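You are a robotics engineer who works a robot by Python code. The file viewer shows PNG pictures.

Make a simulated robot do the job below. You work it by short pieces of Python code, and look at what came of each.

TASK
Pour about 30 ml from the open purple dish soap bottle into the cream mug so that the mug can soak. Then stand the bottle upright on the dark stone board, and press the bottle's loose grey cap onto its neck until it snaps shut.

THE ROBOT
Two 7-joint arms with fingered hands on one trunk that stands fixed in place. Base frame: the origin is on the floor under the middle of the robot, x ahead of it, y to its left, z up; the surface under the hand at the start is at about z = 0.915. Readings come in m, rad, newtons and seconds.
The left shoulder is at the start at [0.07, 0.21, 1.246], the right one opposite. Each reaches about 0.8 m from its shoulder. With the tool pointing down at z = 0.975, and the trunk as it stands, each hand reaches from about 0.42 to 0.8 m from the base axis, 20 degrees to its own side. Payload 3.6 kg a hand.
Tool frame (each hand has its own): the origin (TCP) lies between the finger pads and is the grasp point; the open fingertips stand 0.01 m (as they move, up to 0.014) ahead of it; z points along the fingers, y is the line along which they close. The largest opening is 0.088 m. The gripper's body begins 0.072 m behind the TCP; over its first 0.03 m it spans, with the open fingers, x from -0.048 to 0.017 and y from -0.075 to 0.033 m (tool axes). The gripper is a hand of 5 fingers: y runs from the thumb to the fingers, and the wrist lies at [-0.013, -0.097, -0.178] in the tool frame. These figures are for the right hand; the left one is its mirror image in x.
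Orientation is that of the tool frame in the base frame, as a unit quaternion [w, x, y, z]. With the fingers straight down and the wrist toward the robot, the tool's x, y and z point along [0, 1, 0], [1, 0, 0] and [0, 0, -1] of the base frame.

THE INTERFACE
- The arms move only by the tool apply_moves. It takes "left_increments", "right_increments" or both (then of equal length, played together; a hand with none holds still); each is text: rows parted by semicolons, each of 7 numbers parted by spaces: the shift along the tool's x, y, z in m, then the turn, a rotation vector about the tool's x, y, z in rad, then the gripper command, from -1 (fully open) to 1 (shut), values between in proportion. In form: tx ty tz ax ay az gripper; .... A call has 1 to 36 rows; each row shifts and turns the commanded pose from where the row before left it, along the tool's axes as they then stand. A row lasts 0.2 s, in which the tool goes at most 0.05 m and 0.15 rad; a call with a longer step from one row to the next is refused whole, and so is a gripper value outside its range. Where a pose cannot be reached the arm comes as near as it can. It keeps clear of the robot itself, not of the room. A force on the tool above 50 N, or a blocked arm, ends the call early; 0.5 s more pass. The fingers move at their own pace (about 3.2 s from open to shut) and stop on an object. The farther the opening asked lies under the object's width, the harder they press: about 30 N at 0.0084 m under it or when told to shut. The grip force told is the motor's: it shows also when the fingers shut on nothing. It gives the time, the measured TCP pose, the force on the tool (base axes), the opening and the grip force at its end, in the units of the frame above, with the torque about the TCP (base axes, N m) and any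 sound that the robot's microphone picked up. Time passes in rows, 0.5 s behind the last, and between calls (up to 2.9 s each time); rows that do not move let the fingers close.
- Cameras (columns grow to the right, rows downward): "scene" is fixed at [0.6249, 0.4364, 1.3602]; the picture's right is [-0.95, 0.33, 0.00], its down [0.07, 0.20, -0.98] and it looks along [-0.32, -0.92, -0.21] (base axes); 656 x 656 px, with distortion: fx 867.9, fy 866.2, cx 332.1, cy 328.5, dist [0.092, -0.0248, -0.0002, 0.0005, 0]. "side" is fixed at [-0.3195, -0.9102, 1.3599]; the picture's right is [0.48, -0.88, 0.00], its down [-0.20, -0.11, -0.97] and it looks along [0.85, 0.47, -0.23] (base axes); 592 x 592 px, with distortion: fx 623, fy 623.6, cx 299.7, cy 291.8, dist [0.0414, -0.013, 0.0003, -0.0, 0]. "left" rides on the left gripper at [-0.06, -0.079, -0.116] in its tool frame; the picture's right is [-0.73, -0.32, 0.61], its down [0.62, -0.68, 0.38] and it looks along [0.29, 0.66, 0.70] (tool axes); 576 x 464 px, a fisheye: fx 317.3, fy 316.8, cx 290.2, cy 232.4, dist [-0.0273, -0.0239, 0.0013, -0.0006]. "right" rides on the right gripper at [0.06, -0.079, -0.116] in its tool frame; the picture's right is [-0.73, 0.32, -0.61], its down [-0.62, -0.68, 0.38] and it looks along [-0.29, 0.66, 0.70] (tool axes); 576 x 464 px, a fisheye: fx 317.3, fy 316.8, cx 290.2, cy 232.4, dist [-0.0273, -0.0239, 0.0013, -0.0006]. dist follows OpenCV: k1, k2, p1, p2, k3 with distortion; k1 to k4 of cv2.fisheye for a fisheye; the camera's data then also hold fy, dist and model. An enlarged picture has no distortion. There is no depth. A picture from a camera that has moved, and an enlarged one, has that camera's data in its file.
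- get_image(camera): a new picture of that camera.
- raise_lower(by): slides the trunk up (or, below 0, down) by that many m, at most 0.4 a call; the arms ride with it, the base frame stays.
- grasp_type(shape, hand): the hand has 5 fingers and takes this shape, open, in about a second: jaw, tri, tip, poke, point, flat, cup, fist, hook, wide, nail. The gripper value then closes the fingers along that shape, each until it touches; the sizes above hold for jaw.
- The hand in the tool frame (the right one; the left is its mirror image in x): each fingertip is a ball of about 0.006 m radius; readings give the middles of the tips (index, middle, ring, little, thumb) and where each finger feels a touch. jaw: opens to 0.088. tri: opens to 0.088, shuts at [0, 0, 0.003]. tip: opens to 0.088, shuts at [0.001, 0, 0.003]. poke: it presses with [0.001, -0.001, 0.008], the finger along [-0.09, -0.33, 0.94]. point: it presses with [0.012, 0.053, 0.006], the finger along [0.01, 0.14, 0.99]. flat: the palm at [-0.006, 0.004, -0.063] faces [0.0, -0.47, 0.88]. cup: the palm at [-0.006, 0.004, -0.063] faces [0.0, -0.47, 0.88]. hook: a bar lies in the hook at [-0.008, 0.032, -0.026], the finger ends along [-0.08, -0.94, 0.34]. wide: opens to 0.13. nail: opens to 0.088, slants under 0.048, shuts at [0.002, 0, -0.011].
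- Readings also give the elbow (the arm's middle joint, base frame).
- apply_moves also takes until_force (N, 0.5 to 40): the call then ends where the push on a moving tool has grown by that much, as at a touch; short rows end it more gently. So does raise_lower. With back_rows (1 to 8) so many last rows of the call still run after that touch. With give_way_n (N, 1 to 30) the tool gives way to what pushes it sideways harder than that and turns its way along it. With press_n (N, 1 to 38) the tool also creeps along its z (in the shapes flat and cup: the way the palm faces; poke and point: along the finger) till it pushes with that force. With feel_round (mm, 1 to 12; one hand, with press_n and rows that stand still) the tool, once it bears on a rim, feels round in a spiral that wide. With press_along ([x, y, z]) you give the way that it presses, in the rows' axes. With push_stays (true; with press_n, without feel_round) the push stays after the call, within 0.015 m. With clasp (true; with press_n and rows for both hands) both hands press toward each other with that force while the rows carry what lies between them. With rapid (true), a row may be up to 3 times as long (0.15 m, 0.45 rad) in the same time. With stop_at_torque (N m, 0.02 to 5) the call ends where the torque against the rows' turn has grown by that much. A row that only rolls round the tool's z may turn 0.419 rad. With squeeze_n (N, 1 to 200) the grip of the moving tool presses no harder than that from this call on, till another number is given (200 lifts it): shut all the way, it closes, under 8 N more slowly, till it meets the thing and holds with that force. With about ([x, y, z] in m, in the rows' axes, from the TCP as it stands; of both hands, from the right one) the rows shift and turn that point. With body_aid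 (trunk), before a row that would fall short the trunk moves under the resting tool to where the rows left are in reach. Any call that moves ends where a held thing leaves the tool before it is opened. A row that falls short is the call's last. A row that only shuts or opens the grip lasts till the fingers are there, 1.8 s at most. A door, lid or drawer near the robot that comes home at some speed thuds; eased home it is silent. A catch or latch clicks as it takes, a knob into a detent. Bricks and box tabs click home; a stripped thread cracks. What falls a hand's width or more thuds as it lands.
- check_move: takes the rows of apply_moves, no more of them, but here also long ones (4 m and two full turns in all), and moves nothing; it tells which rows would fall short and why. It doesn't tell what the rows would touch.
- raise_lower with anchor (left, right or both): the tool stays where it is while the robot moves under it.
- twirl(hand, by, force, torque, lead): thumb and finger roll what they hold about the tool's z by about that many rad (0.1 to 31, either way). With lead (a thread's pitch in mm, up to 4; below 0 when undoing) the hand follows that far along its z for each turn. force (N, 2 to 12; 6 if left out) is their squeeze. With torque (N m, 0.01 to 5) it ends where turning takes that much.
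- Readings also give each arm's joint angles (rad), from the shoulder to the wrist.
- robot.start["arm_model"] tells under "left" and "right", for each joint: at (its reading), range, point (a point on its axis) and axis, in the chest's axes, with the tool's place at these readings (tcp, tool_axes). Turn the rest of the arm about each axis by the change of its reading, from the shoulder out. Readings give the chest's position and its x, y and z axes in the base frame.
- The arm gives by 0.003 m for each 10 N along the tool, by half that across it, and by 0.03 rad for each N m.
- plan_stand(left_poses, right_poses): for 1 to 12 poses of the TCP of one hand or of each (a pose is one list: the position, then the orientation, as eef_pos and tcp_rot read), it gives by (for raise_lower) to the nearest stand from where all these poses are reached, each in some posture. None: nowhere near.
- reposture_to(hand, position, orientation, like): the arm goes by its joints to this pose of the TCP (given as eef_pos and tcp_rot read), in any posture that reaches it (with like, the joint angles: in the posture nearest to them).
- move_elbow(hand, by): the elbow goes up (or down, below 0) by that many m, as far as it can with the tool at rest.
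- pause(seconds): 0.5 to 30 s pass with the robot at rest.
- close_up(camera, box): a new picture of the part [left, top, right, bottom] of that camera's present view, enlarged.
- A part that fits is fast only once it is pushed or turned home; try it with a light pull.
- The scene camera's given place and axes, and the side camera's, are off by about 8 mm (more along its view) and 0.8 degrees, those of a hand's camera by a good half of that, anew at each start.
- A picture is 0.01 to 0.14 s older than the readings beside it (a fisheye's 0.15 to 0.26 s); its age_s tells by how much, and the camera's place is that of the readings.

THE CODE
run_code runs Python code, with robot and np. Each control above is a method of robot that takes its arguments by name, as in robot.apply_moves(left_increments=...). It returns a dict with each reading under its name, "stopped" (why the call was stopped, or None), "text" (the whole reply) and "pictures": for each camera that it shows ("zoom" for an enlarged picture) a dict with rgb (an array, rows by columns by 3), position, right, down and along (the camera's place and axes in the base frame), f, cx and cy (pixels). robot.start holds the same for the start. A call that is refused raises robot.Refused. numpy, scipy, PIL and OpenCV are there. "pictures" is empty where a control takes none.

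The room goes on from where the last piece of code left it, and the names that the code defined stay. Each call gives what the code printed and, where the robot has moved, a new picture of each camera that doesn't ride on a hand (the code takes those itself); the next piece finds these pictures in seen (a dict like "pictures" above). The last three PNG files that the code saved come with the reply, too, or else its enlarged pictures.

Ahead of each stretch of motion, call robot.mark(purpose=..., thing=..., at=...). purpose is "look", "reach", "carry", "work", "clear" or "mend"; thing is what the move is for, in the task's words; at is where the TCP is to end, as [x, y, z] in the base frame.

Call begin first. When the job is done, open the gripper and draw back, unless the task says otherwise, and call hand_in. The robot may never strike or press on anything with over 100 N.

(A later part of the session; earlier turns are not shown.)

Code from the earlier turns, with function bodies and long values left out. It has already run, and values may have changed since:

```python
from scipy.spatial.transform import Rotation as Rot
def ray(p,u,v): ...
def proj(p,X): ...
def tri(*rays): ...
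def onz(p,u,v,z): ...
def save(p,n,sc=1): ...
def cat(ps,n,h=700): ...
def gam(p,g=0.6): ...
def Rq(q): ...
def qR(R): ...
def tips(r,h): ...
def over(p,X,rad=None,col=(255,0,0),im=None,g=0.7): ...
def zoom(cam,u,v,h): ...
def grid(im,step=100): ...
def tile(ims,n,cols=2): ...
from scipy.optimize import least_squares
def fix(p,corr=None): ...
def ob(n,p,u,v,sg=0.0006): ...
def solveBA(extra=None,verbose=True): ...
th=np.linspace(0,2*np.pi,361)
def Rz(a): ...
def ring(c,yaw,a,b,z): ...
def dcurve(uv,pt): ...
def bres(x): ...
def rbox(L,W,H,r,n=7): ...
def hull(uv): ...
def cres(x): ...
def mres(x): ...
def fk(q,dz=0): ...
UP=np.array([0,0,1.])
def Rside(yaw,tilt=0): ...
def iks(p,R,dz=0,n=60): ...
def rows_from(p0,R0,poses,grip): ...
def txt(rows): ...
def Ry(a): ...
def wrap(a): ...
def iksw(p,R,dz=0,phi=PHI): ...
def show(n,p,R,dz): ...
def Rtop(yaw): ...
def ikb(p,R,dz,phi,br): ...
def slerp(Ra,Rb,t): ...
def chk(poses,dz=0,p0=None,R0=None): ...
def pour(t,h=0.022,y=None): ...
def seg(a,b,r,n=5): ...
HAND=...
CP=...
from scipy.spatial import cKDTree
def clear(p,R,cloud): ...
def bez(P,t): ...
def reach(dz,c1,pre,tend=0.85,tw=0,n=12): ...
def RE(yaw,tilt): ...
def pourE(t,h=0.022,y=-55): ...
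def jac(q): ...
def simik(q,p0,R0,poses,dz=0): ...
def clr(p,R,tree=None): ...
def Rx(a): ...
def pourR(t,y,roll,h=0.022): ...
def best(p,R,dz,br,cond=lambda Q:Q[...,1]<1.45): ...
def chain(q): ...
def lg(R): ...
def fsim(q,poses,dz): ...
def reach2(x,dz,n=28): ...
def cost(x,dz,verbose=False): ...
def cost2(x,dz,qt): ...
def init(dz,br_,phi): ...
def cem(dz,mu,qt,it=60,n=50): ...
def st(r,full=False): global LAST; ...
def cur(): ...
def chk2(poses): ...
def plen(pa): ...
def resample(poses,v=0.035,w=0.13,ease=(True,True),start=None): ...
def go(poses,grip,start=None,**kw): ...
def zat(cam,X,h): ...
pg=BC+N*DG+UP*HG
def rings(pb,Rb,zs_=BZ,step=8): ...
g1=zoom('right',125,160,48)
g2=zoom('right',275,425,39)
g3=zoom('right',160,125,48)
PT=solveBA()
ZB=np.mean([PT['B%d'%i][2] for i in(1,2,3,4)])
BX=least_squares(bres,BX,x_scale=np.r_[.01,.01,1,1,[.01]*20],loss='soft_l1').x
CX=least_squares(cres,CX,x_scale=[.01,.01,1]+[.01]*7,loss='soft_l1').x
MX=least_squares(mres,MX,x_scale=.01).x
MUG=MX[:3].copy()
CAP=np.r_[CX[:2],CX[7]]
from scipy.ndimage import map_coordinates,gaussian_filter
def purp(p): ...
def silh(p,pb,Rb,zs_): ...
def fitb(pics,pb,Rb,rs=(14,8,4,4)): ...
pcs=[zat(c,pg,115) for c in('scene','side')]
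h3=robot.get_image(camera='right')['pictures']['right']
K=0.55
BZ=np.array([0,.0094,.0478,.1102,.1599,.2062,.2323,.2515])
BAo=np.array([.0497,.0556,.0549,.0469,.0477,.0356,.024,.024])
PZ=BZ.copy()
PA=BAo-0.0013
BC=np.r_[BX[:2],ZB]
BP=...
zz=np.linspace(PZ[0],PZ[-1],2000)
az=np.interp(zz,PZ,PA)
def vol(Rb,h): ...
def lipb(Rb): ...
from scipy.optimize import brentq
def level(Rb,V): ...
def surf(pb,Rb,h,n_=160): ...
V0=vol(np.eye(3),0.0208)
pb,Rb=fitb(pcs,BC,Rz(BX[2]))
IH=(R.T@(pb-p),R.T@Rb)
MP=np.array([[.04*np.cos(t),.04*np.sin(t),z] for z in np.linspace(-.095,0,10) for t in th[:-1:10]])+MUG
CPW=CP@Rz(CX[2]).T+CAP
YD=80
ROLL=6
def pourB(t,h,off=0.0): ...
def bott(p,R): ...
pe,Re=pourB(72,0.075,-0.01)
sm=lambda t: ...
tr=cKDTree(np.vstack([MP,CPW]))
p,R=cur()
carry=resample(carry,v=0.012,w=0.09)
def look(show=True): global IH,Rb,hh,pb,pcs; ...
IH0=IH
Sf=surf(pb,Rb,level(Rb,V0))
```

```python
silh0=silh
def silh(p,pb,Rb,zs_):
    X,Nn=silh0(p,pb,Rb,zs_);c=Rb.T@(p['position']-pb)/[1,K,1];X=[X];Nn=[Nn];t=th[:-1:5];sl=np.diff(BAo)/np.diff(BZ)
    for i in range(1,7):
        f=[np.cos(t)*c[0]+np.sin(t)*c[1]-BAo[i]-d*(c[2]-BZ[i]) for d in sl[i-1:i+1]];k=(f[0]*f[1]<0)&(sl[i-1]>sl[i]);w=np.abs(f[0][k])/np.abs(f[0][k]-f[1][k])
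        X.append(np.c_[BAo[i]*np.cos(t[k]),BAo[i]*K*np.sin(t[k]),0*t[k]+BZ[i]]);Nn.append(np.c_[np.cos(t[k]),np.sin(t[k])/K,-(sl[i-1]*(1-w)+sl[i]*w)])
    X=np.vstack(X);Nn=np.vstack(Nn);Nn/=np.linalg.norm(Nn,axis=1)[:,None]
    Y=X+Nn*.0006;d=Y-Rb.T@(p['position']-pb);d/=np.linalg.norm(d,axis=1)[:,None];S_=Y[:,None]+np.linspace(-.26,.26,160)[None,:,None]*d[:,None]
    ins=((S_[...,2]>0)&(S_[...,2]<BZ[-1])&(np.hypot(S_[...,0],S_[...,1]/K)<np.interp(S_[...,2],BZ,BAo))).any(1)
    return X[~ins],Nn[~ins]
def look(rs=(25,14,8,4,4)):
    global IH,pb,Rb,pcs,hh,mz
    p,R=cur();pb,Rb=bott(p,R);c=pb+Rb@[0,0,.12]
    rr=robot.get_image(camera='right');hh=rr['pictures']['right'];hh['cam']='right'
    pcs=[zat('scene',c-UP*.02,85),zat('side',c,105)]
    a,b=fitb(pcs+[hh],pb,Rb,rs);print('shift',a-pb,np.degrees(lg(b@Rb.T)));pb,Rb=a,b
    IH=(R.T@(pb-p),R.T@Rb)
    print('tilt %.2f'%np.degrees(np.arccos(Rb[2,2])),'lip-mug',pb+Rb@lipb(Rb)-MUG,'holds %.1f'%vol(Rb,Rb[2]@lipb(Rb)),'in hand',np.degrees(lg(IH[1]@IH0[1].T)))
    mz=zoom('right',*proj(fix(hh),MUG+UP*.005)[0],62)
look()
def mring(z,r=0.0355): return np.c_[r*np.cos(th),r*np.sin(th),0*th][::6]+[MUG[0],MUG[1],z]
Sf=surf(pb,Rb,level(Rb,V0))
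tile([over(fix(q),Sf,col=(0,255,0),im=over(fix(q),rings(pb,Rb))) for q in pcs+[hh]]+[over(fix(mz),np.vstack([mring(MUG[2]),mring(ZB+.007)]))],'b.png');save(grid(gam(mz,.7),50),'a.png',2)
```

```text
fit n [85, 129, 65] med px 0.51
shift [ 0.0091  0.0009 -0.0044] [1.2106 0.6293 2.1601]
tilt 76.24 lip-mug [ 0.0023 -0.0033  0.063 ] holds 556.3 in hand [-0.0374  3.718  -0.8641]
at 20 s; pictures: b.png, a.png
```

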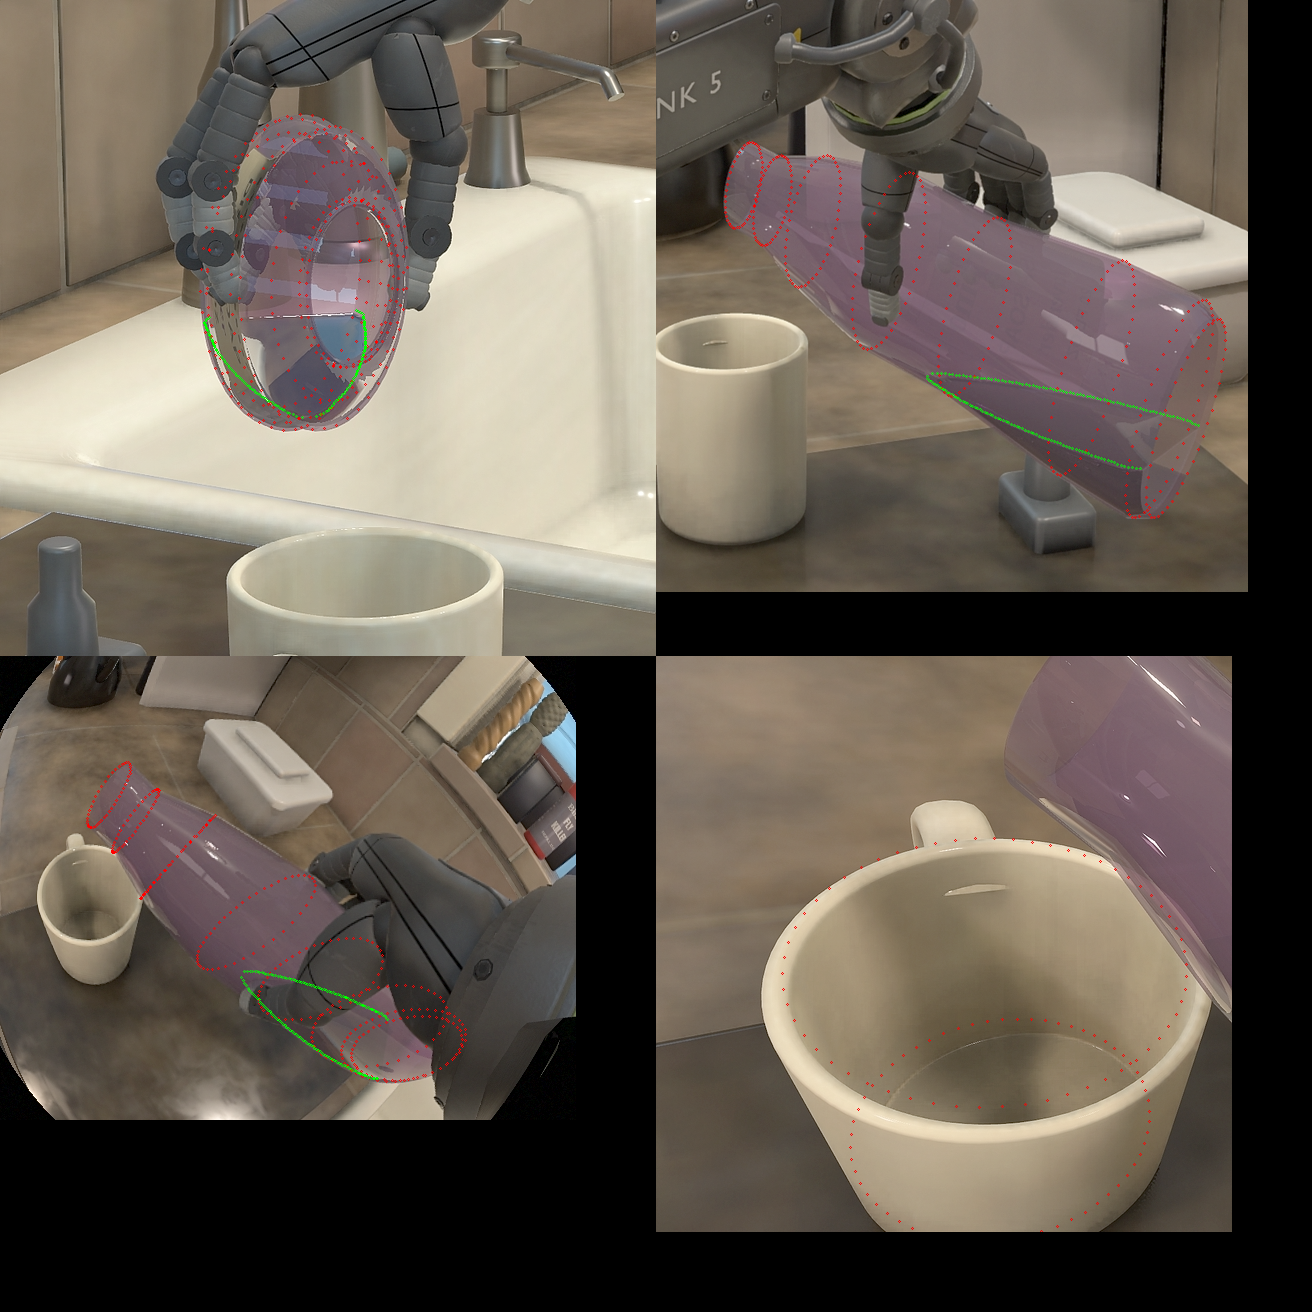

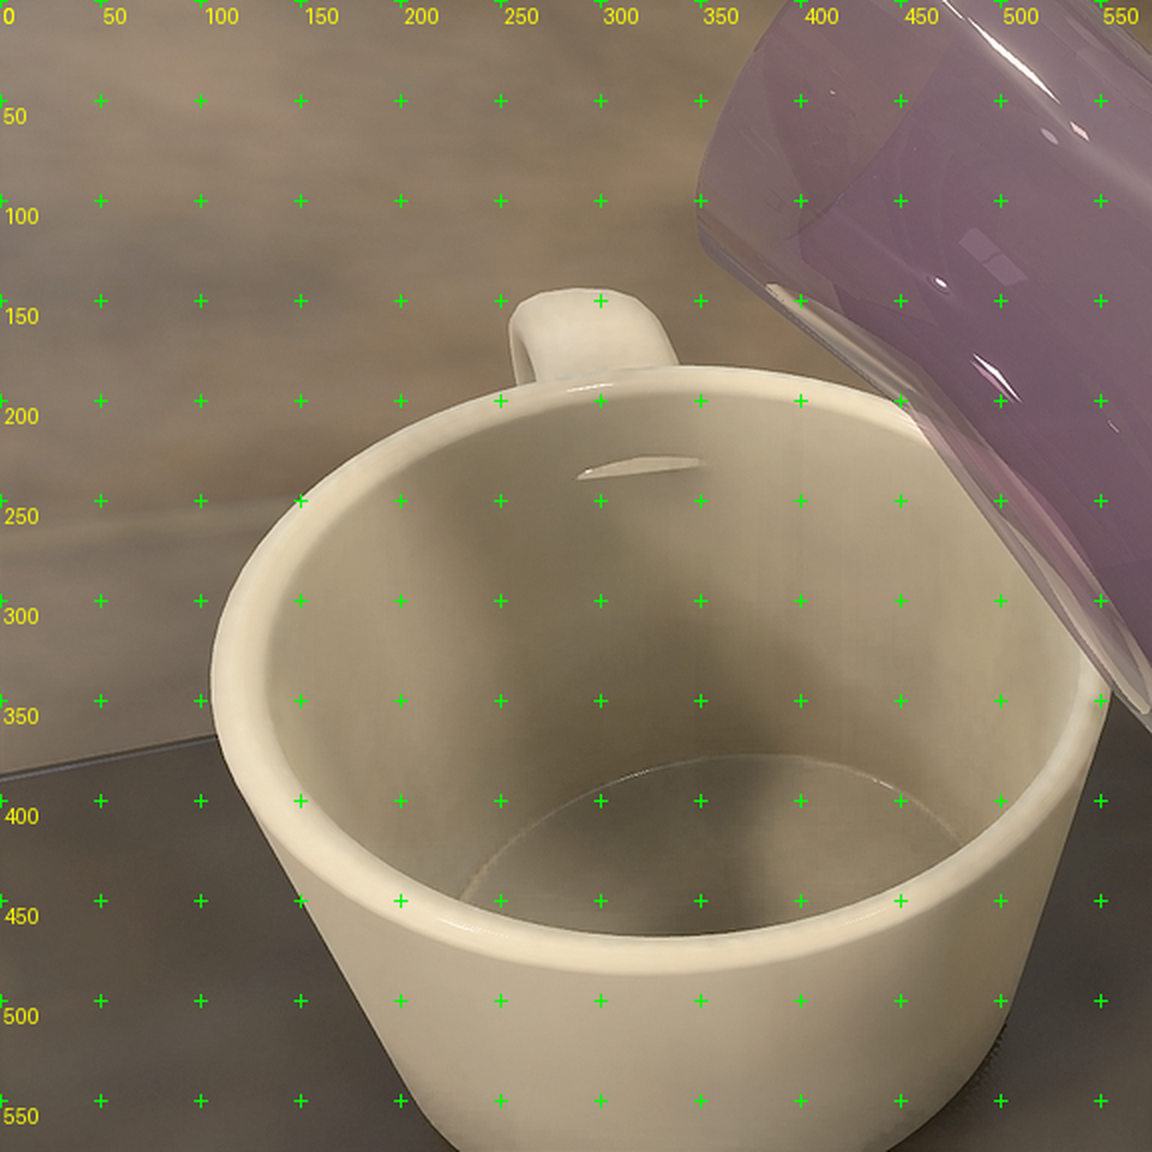

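```python
def muglevel(p,rim,edge,r_in=None):
    p=fix(p);A=np.array([p['right'],p['down'],p['along']]).T
    def cam(x):
        q=dict(p);q['position']=p['position']+x[:3];q['right'],q['down'],q['along']=(Rot.from_rotvec(x[3:6]).as_matrix()@A).T;return q
    def rg(z,r): return np.c_[r*np.cos(th),r*np.sin(th),0*th]+[MUG[0],MUG[1],z]
    def f(x):
        q=cam(x);a=proj(q,rg(MUG[2]-.0007,.0355));b=proj(q,rg(x[6],r_in or x[7]))
        return np.r_[[dcurve(a,np.array(u,float)) for u in rim],[dcurve(b,np.array(u,float)) for u in edge],x[:3]/.0005,x[3:6]/.008,(x[7]-.035)/.005]
    so=least_squares(f,np.r_[np.zeros(6),ZB+.008,.035],x_scale=.01);print('mug z %.4f r %.4f'%(so.x[6]-ZB,r_in or so.x[7]),so.x[:6],so.fun.round(1));return so.x[6]-ZB
mz0=mz;rim0=[(132,335),(150,276),(200,228),(260,202),(330,193),(400,199),(455,217),(538,345),(520,388),(480,425),(420,453),(330,468),(260,460),(200,436),(155,394)];fl0=[(230,451),(260,417),(300,394),(340,382),(380,377),(420,383),(450,395),(480,422)]
muglevel(mz0,rim0,fl0)
def tiltby(deg,n,liptarget=None):
    p,R=cur();lip=pb+Rb@lipb(Rb);ax=np.cross(UP,Rb[:,2]);ax/=np.linalg.norm(ax);sh=np.zeros(3) if liptarget is None else liptarget-lip;out=[]
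    for t in np.linspace(0,1,n+1)[1:]:
        t=t*t*(3-2*t);Q=Rot.from_rotvec(ax*np.radians(deg)*t).as_matrix();out.append((lip+sh*t+Q@(p-lip),Q@R))
    return out
def views(V,extra=()):
    ims=[]
    for q in pcs[::-1]:
        im=gam(q)
        ims.append(im)
    q=pcs[1];ims.append(over(fix(q),surf(pb,Rb,level(Rb,V),80),col=(0,255,0)));ims.append(grid(gam(mz),50))
    tile(ims,'b.png')
mv=tiltby(11.5,10,MUG+UP*0.029)
robot.mark(purpose='work',thing='pour soap into the cream mug',at=mv[-1][0].tolist())
go(mv,1);look((14,8,4,4));views(V0)
```

```text
mug z 0.0078 r 0.0331 [ 0.0027  0.0015 -0.0022  0.0123  0.002  -0.0065] [ 0.3  1.1  2.6  2.9  1.   0.6  0.5  1.2  2.6  1.6  0.7  1.8  2.1  1.7 -1.2 -0.4 -0.1 -0.8 -1.   0.7  0.6  0.9  0.3  5.3  3.  -4.5  1.5  0.3 -0.8 -0.4]
stopped None
t: 22.5
right_eef_pos: [0.3651, -0.5768, 1.0726]
right_tcp_rot: [0.039, 0.757, 0.652, 0.017]
right_force: [-0.2, 0.6, -1.0]
right_wrist_torque: [0.08, 0.01, -0.02]
right_opening: 0.0389
right_gripper_force: 24.0
right_shape: jaw
right_fingertips: [[0.0044, 0.028, 0.0033], [-0.0109, 0.0284, 0.0036], [-0.022, 0.0295, -0.0003], [-0.0369, 0.0279, -0.0104], [-0.0012, -0.0292, 0.0027]]
right_touch: [[0.0044, 0.0252, 0.0034], [-0.0093, 0.0251, 0.0033], [-0.0227, 0.0245, -0.0009], [-0.0362, 0.0253, -0.0088], [-0.0005, -0.0265, 0.0022]]
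right_joint angles: [-0.812, 1.004, 1.002, 1.861, 1.243, -1.044, -0.059]
right_elbow: [-0.0235, -0.48, 1.1941]
right joints allow a turn about the tool's z of: [1.047, -1.222]
trunk travel left (down, up): [-0.841, 0.099]
chest position: [0.0013, -0.0032, 1.3051]
chest axes: [[1.0, 0.0, -0.0016], [0.0, 1.0, 0.002], [0.0016, -0.002, 1.0]]
err [-0.001  -0.0005 -0.0007] [ 0.192   0.1112 -0.0429]
fit n [98, 142, 82] med px 0.51
shift [ 0.0004 -0.0005  0.0015] [-0.0706  0.5486 -0.2416]
tilt 87.72 lip-mug [ 0.0005 -0.0011  0.0294] holds 231.1 in hand [ 0.4945  3.5522 -0.6317]
at 23 s; pictures: scene, side, b.png
```

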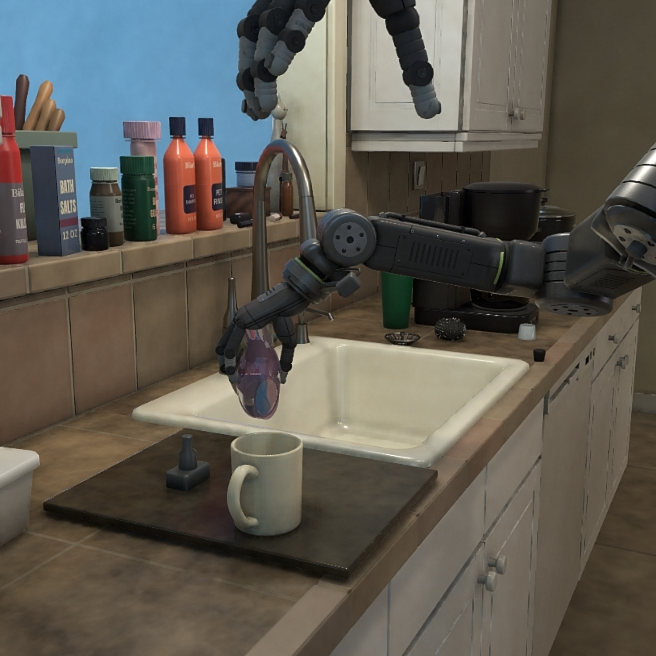

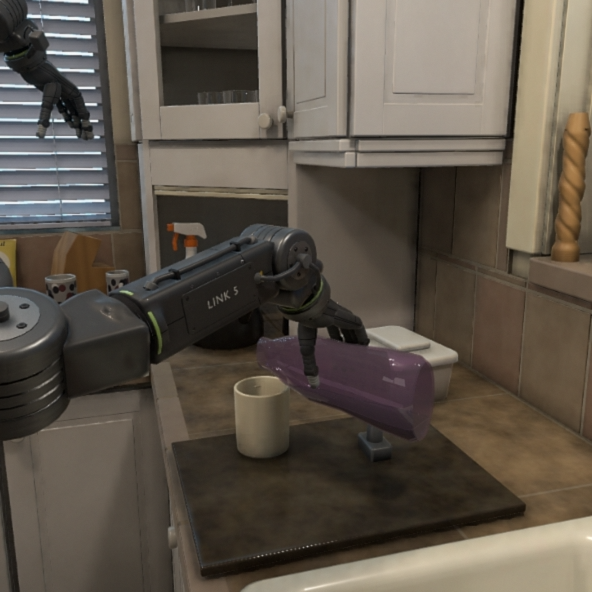

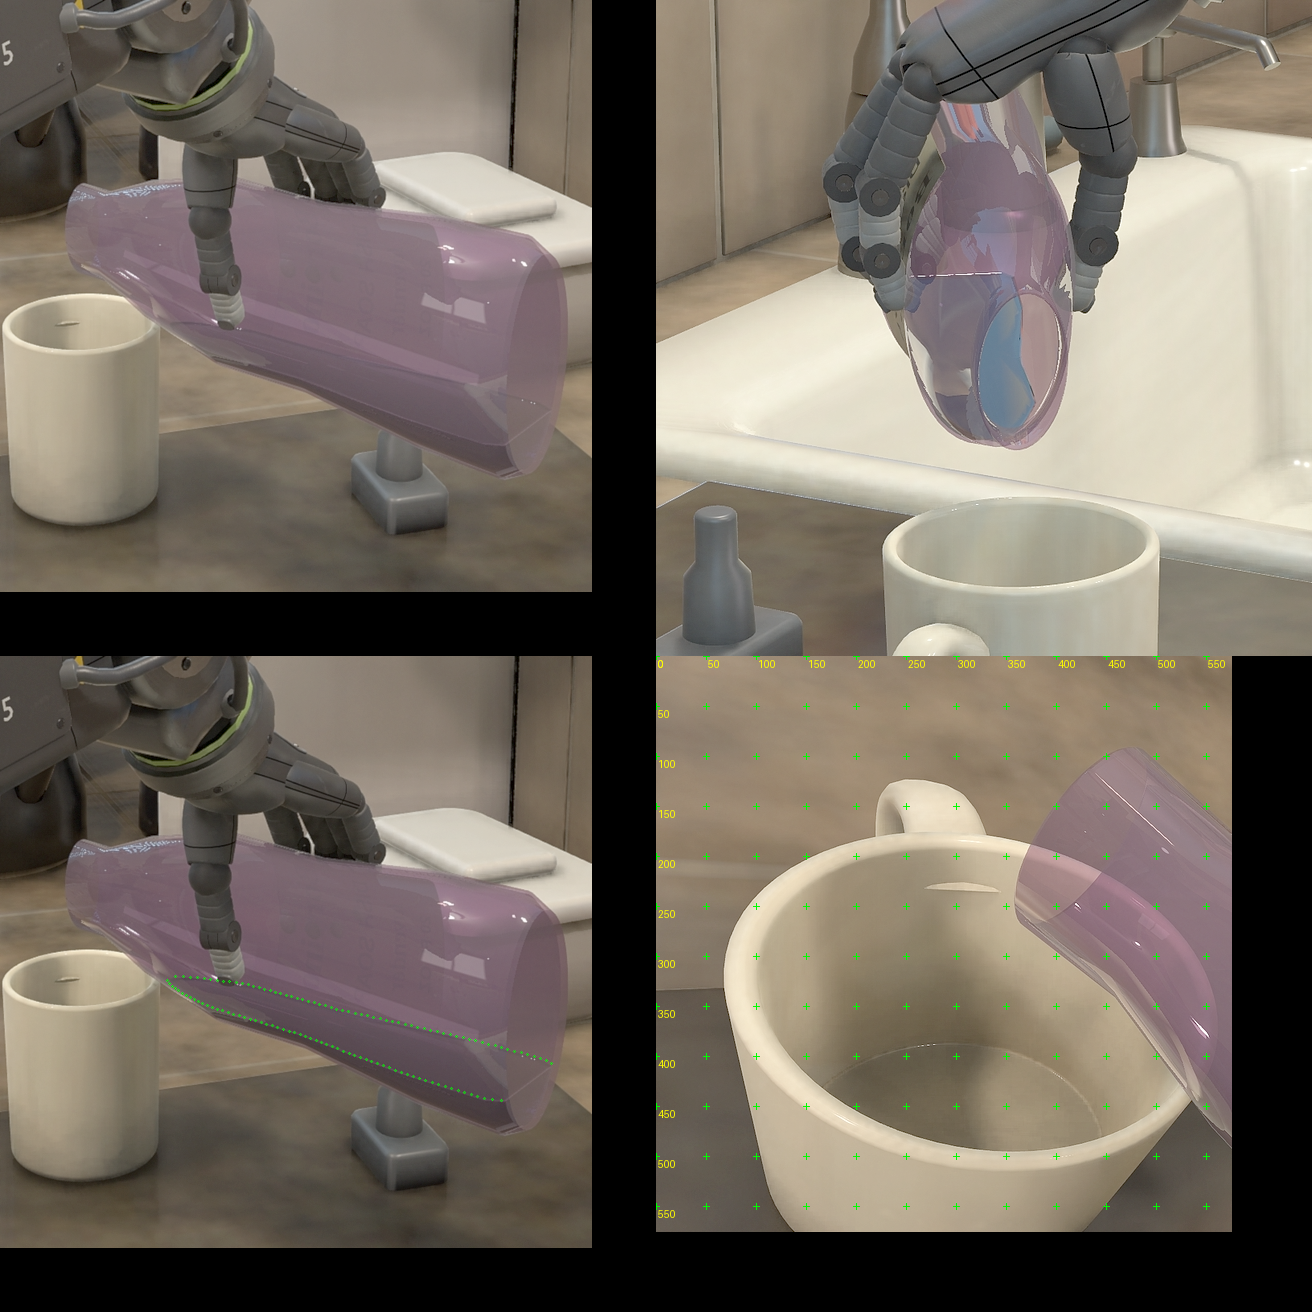

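```python
mv=tiltby(4.3,7,MUG+UP*0.022)
robot.mark(purpose='work',thing='pour soap into the cream mug',at=mv[-1][0].tolist())
go(mv+[mv[-1]]*3,1);look((10,6,4,4));views(V0);mzA=mz;save(grid(gam(mz,.7),50),'a.png',2)
```

```text
stopped None
t: 24.6
right_eef_pos: [0.3658, -0.5745, 1.0731]
right_tcp_rot: [0.063, 0.756, 0.652, -0.011]
right_force: [0.3, 0.6, -0.8]
right_mean force: [-0.08, 0.04, -1.47]
right_wrist_torque: [0.05, 0.0, -0.02]
right_opening: 0.0389
right_gripper_force: 23.8
right_shape: jaw
right_fingertips: [[0.0048, 0.0287, 0.0036], [-0.0109, 0.0284, 0.0036], [-0.0227, 0.0284, 0.0002], [-0.0369, 0.0279, -0.0104], [-0.0006, -0.029, 0.0025]]
right_touch: [[0.0052, 0.0258, 0.0029], [-0.0089, 0.0253, 0.0029], [-0.0226, 0.0249, 0.0002], [-0.0363, 0.0237, -0.0088], [-0.0002, -0.0253, 0.0017]]
right_joint angles: [-0.826, 1.0, 0.998, 1.916, 1.15, -1.044, -0.017]
right_elbow: [-0.0252, -0.4838, 1.1924]
right joints allow a turn about the tool's z of: [0.873, -1.222]
trunk travel left (down, up): [-0.841, 0.099]
chest position: [0.0013, -0.0032, 1.3051]
chest axes: [[1.0, 0.0, -0.0016], [0.0, 1.0, 0.002], [0.0016, -0.002, 1.0]]
err [ 0.0009 -0.0003 -0.0008] [ 0.0651 -0.0643 -0.0952]
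fit n [101, 149, 90] med px 0.54
shift [-0.0028  0.0009 -0.0001] [ 0.1234  0.2696 -0.6947]
tilt 91.87 lip-mug [0.0012 0.0001 0.0216] holds 125.4 in hand [0.8258 3.5841 0.0464]
at 25 s; pictures: scene, side, b.png, a.png
```

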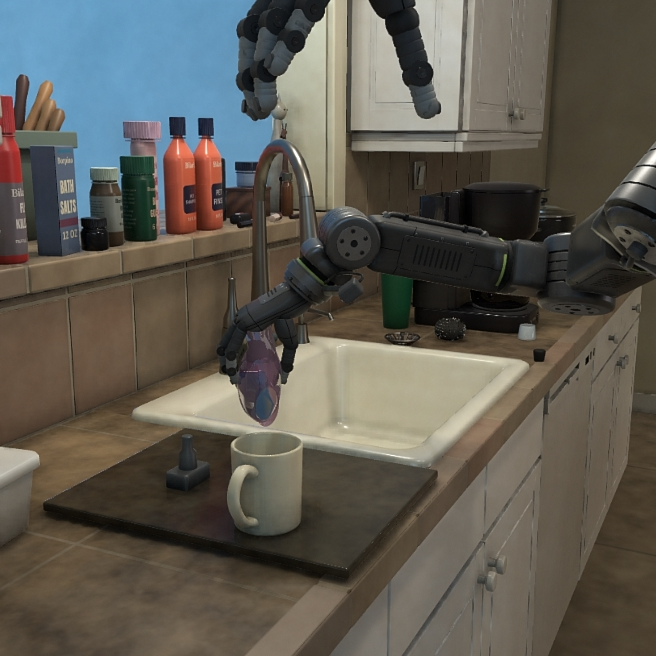

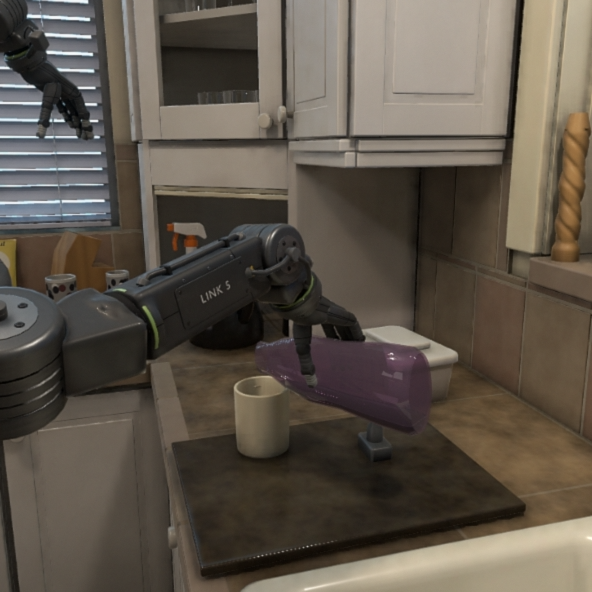

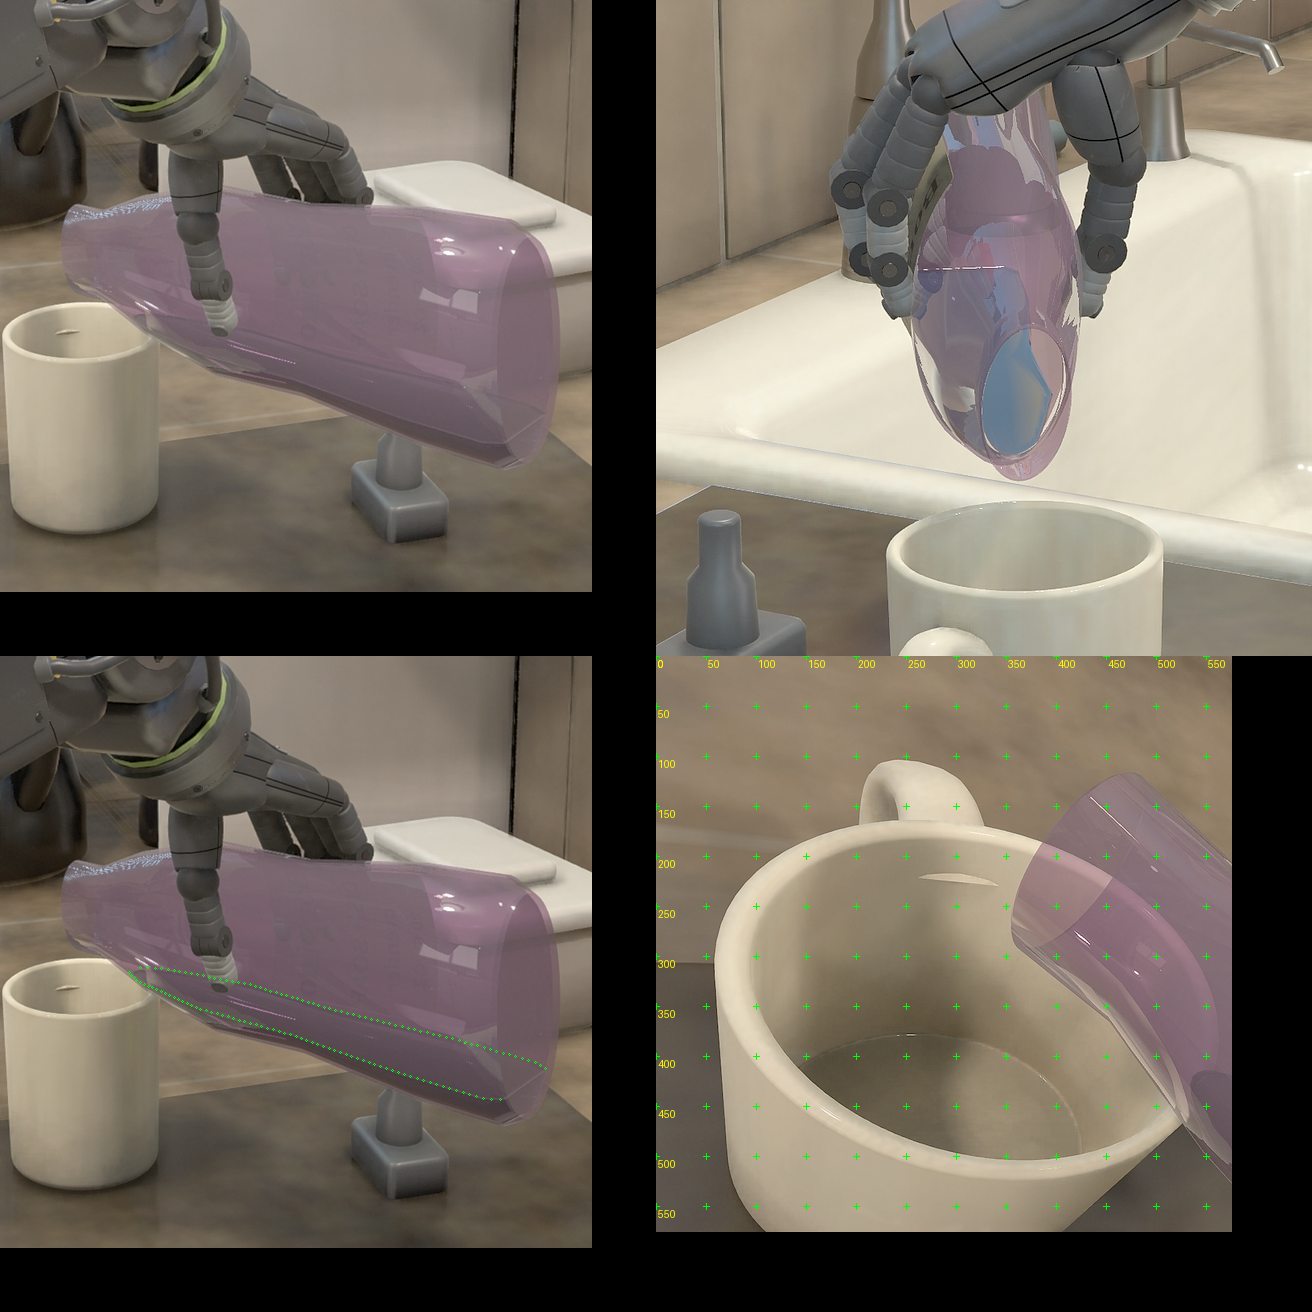

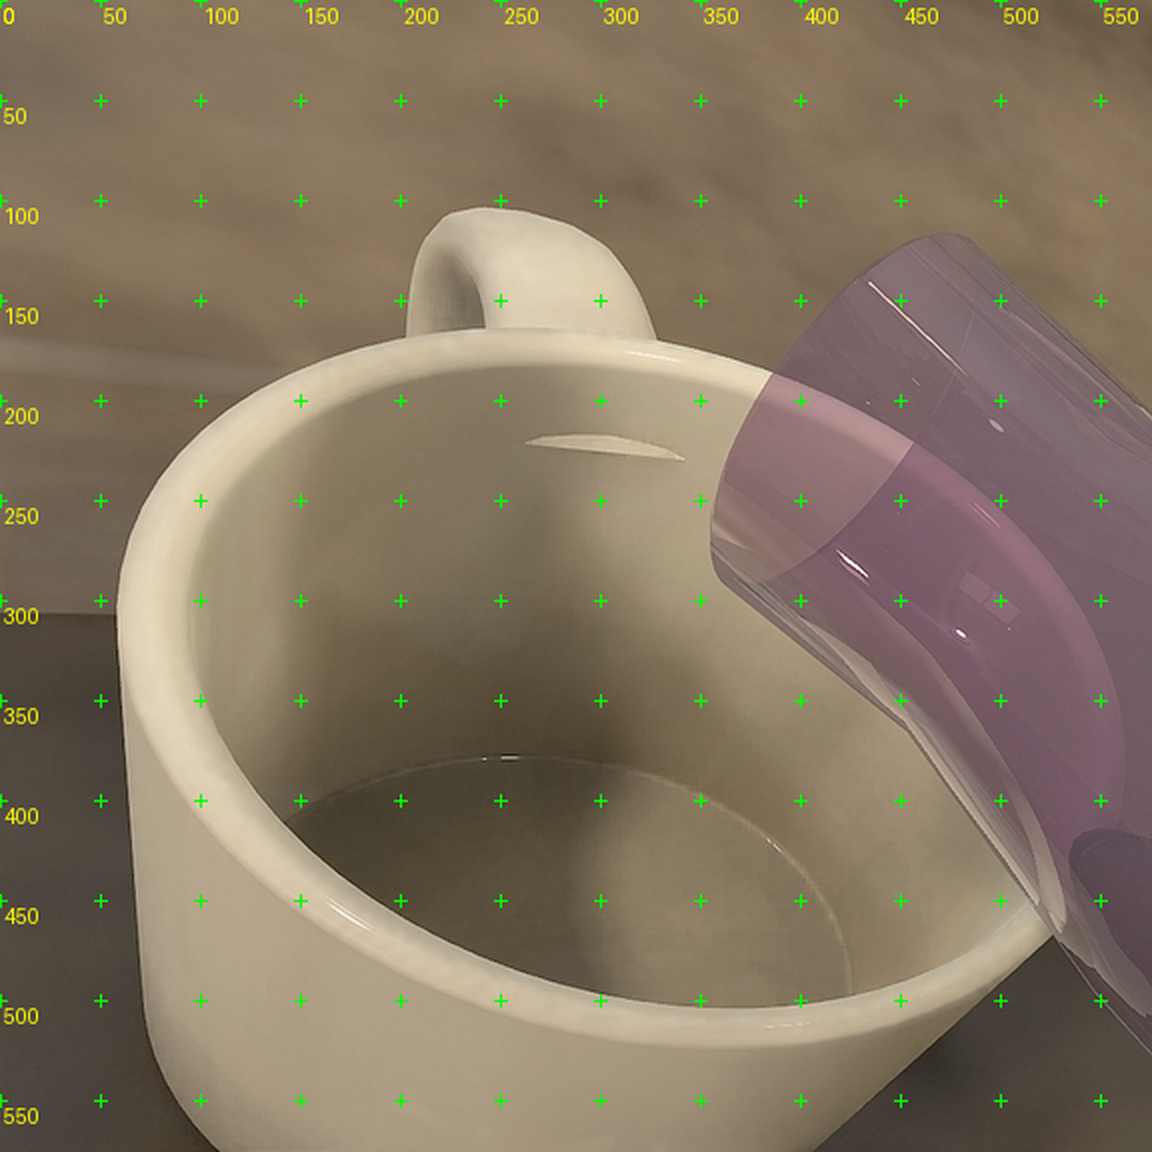

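```python
rimA=[(94,315),(110,255),(150,212),(200,190),(260,182),(320,187),(375,201),(510,452),(460,487),(400,501),(340,503),(270,488),(200,456),(140,407),(105,355)];flA=[(146,409),(200,385),(255,378),(310,384),(360,404),(400,437),(420,468),(425,494)]
muglevel(mzA,rimA,flA)
mv=tiltby(2.2,5,MUG+UP*0.021)
robot.mark(purpose='work',thing='pour soap into the cream mug',at=mv[-1][0].tolist())
go(mv+[mv[-1]]*3,1);look((8,4,4));views(V0);save(grid(gam(mz,.7),50),'a.png',2)
```

```text
mug z 0.0066 r 0.0341 [ 0.0016  0.0002 -0.0018 -0.0003  0.0042 -0.0046] [ 1.2 -0.4  1.8  2.   1.1  0.  -0.3  0.5  2.3  0.9  2.   0.6 -0.5 -1.3 -0.3 -0.8 -0.2 -0.1  0.4 -0.1 -0.6  0.9  0.6  3.2  0.4 -3.6 -0.   0.5 -0.6 -0.2]
stopped None
t: 26.3
right_eef_pos: [0.3642, -0.5723, 1.0784]
right_tcp_rot: [0.074, 0.754, 0.652, -0.026]
right_force: [0.1, -0.6, -2.4]
right_mean force: [0.01, 0.47, -1.42]
right_wrist_torque: [0.05, 0.0, 0.01]
right_opening: 0.0389
right_gripper_force: 23.9
right_shape: jaw
right_fingertips: [[0.0048, 0.0287, 0.0036], [-0.0109, 0.0284, 0.0036], [-0.0227, 0.0284, 0.0002], [-0.0369, 0.0279, -0.0104], [-0.0006, -0.029, 0.0025]]
right_touch: [[0.005, 0.0263, 0.0032], [-0.009, 0.0244, 0.0024], [-0.0227, 0.0251, 0.0], [-0.0356, 0.0239, -0.0092], [0.0, -0.0258, 0.0021]]
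right_joint angles: [-0.834, 1.0, 1.009, 1.946, 1.108, -1.059, 0.002]
right_elbow: [-0.0257, -0.4821, 1.1984]
right joints allow a turn about the tool's z of: [0.873, -1.222]
trunk travel left (down, up): [-0.841, 0.099]
chest position: [0.0013, -0.0032, 1.3051]
chest axes: [[1.0, 0.0, -0.0016], [0.0, 1.0, 0.002], [0.0016, -0.002, 1.0]]
err [-0.0006  0.0013  0.0016] [0.0786 0.0962 0.0529]
fit n [100, 153, 91] med px 0.89
shift [ 0.0006 -0.0007  0.0007] [-0.5723 -0.0305  0.0725]
tilt 94.57 lip-mug [-0.0004  0.0003  0.021 ] holds 67.1 in hand [ 0.7041  3.0283 -0.0534]
at 29 s; pictures: scene, side, b.png, a.png
```

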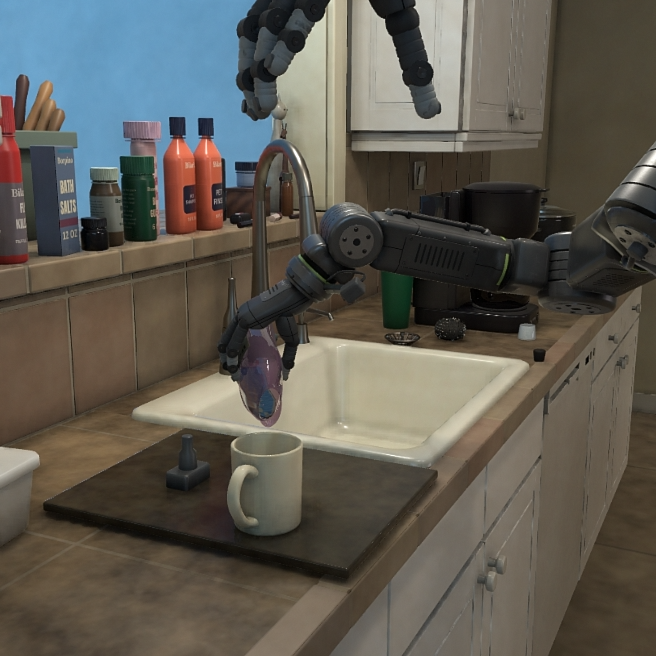

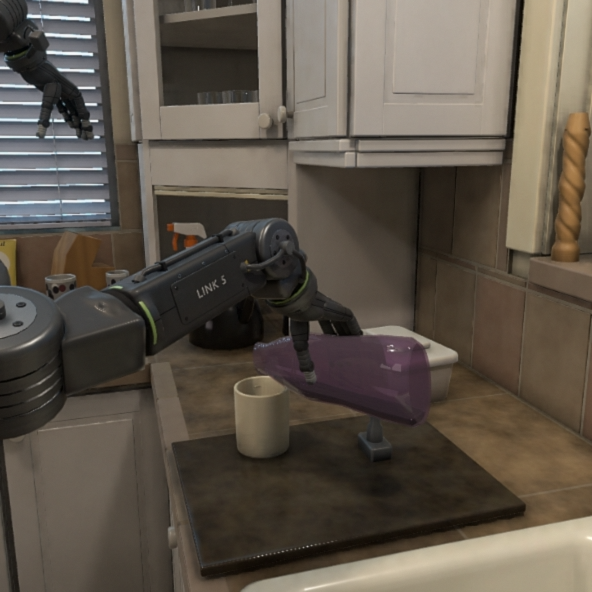

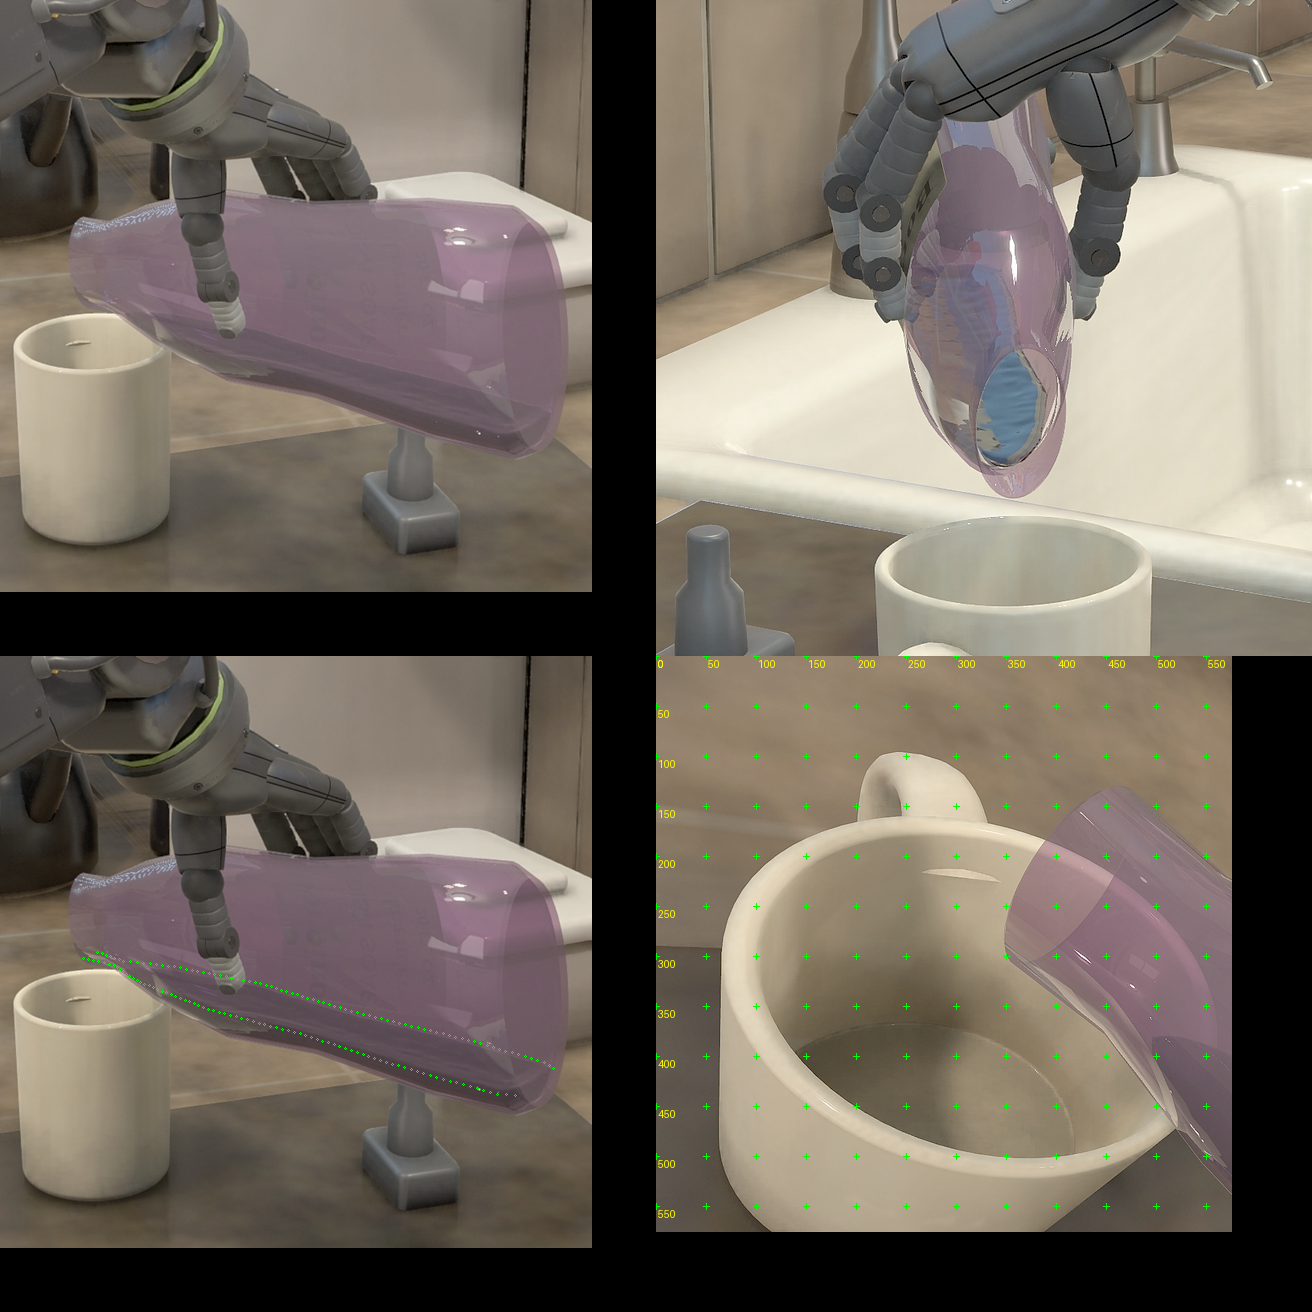

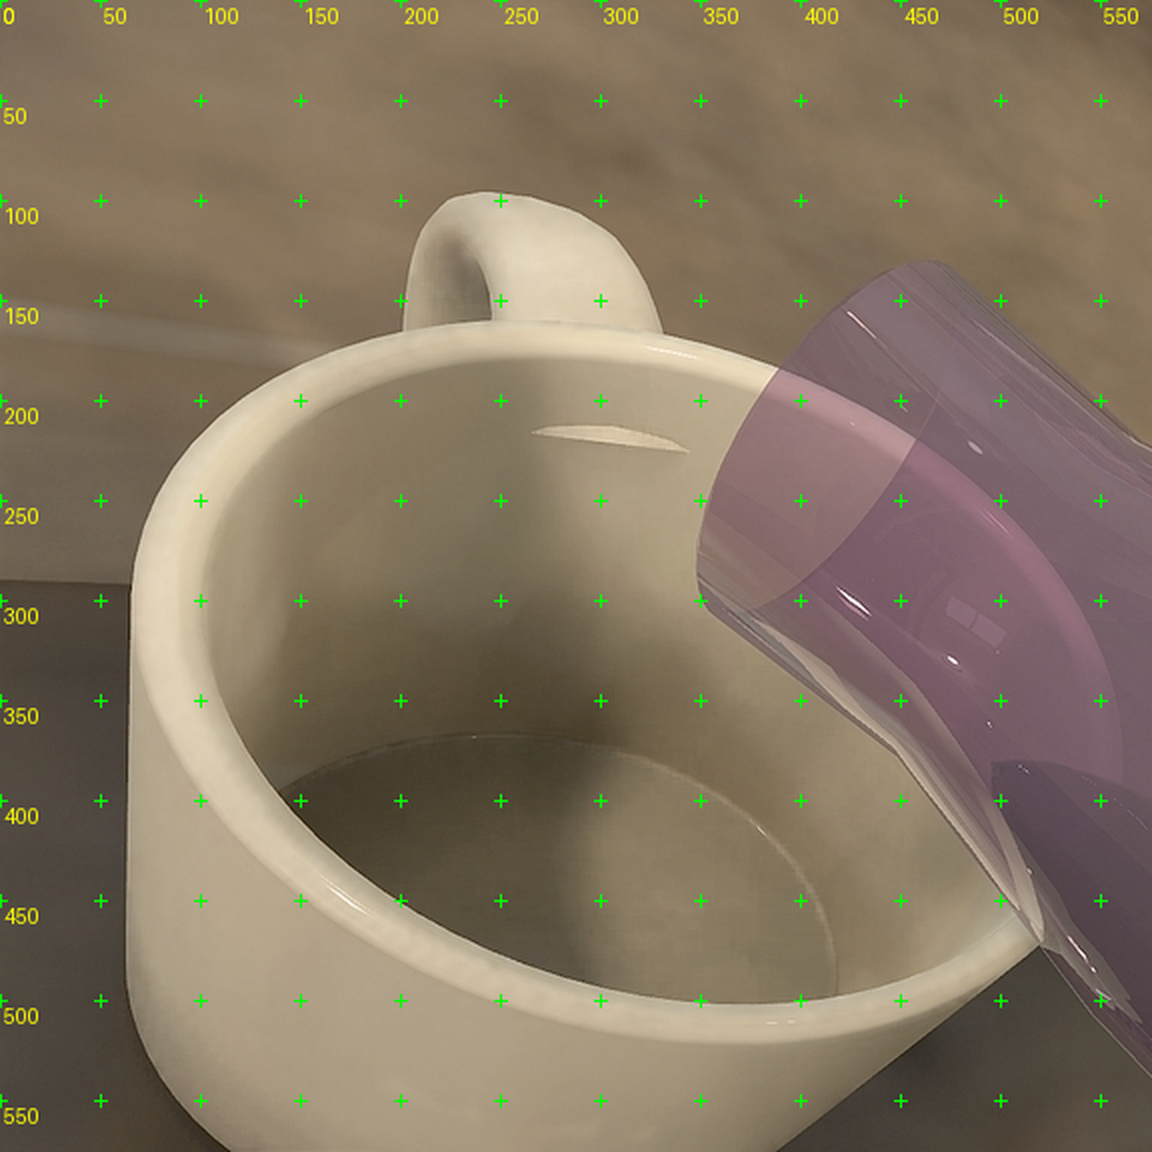

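```python
look((8,4,4));views(V0);save(grid(gam(mz,.7),50),'a.png',2)
l1=zat('scene',MUG+UP*.02,55);l2=zat('side',MUG+UP*.02-[0,.03,0],50);tile([gam(l1,.8),gam(l2,.8)],'c.png')
print(robot.get_image(camera='right')['text'])
```

```text
fit n [98, 154, 82] med px 0.54
shift [-0.0001 -0.0002 -0.0009] [ 0.3743 -0.1513  0.008 ]
tilt 94.17 lip-mug [-0.0005  0.0003  0.0217] holds 74.9 in hand [ 0.6092  3.4196 -0.0227]
taken
at 37 s; pictures: b.png, a.png, c.png
```

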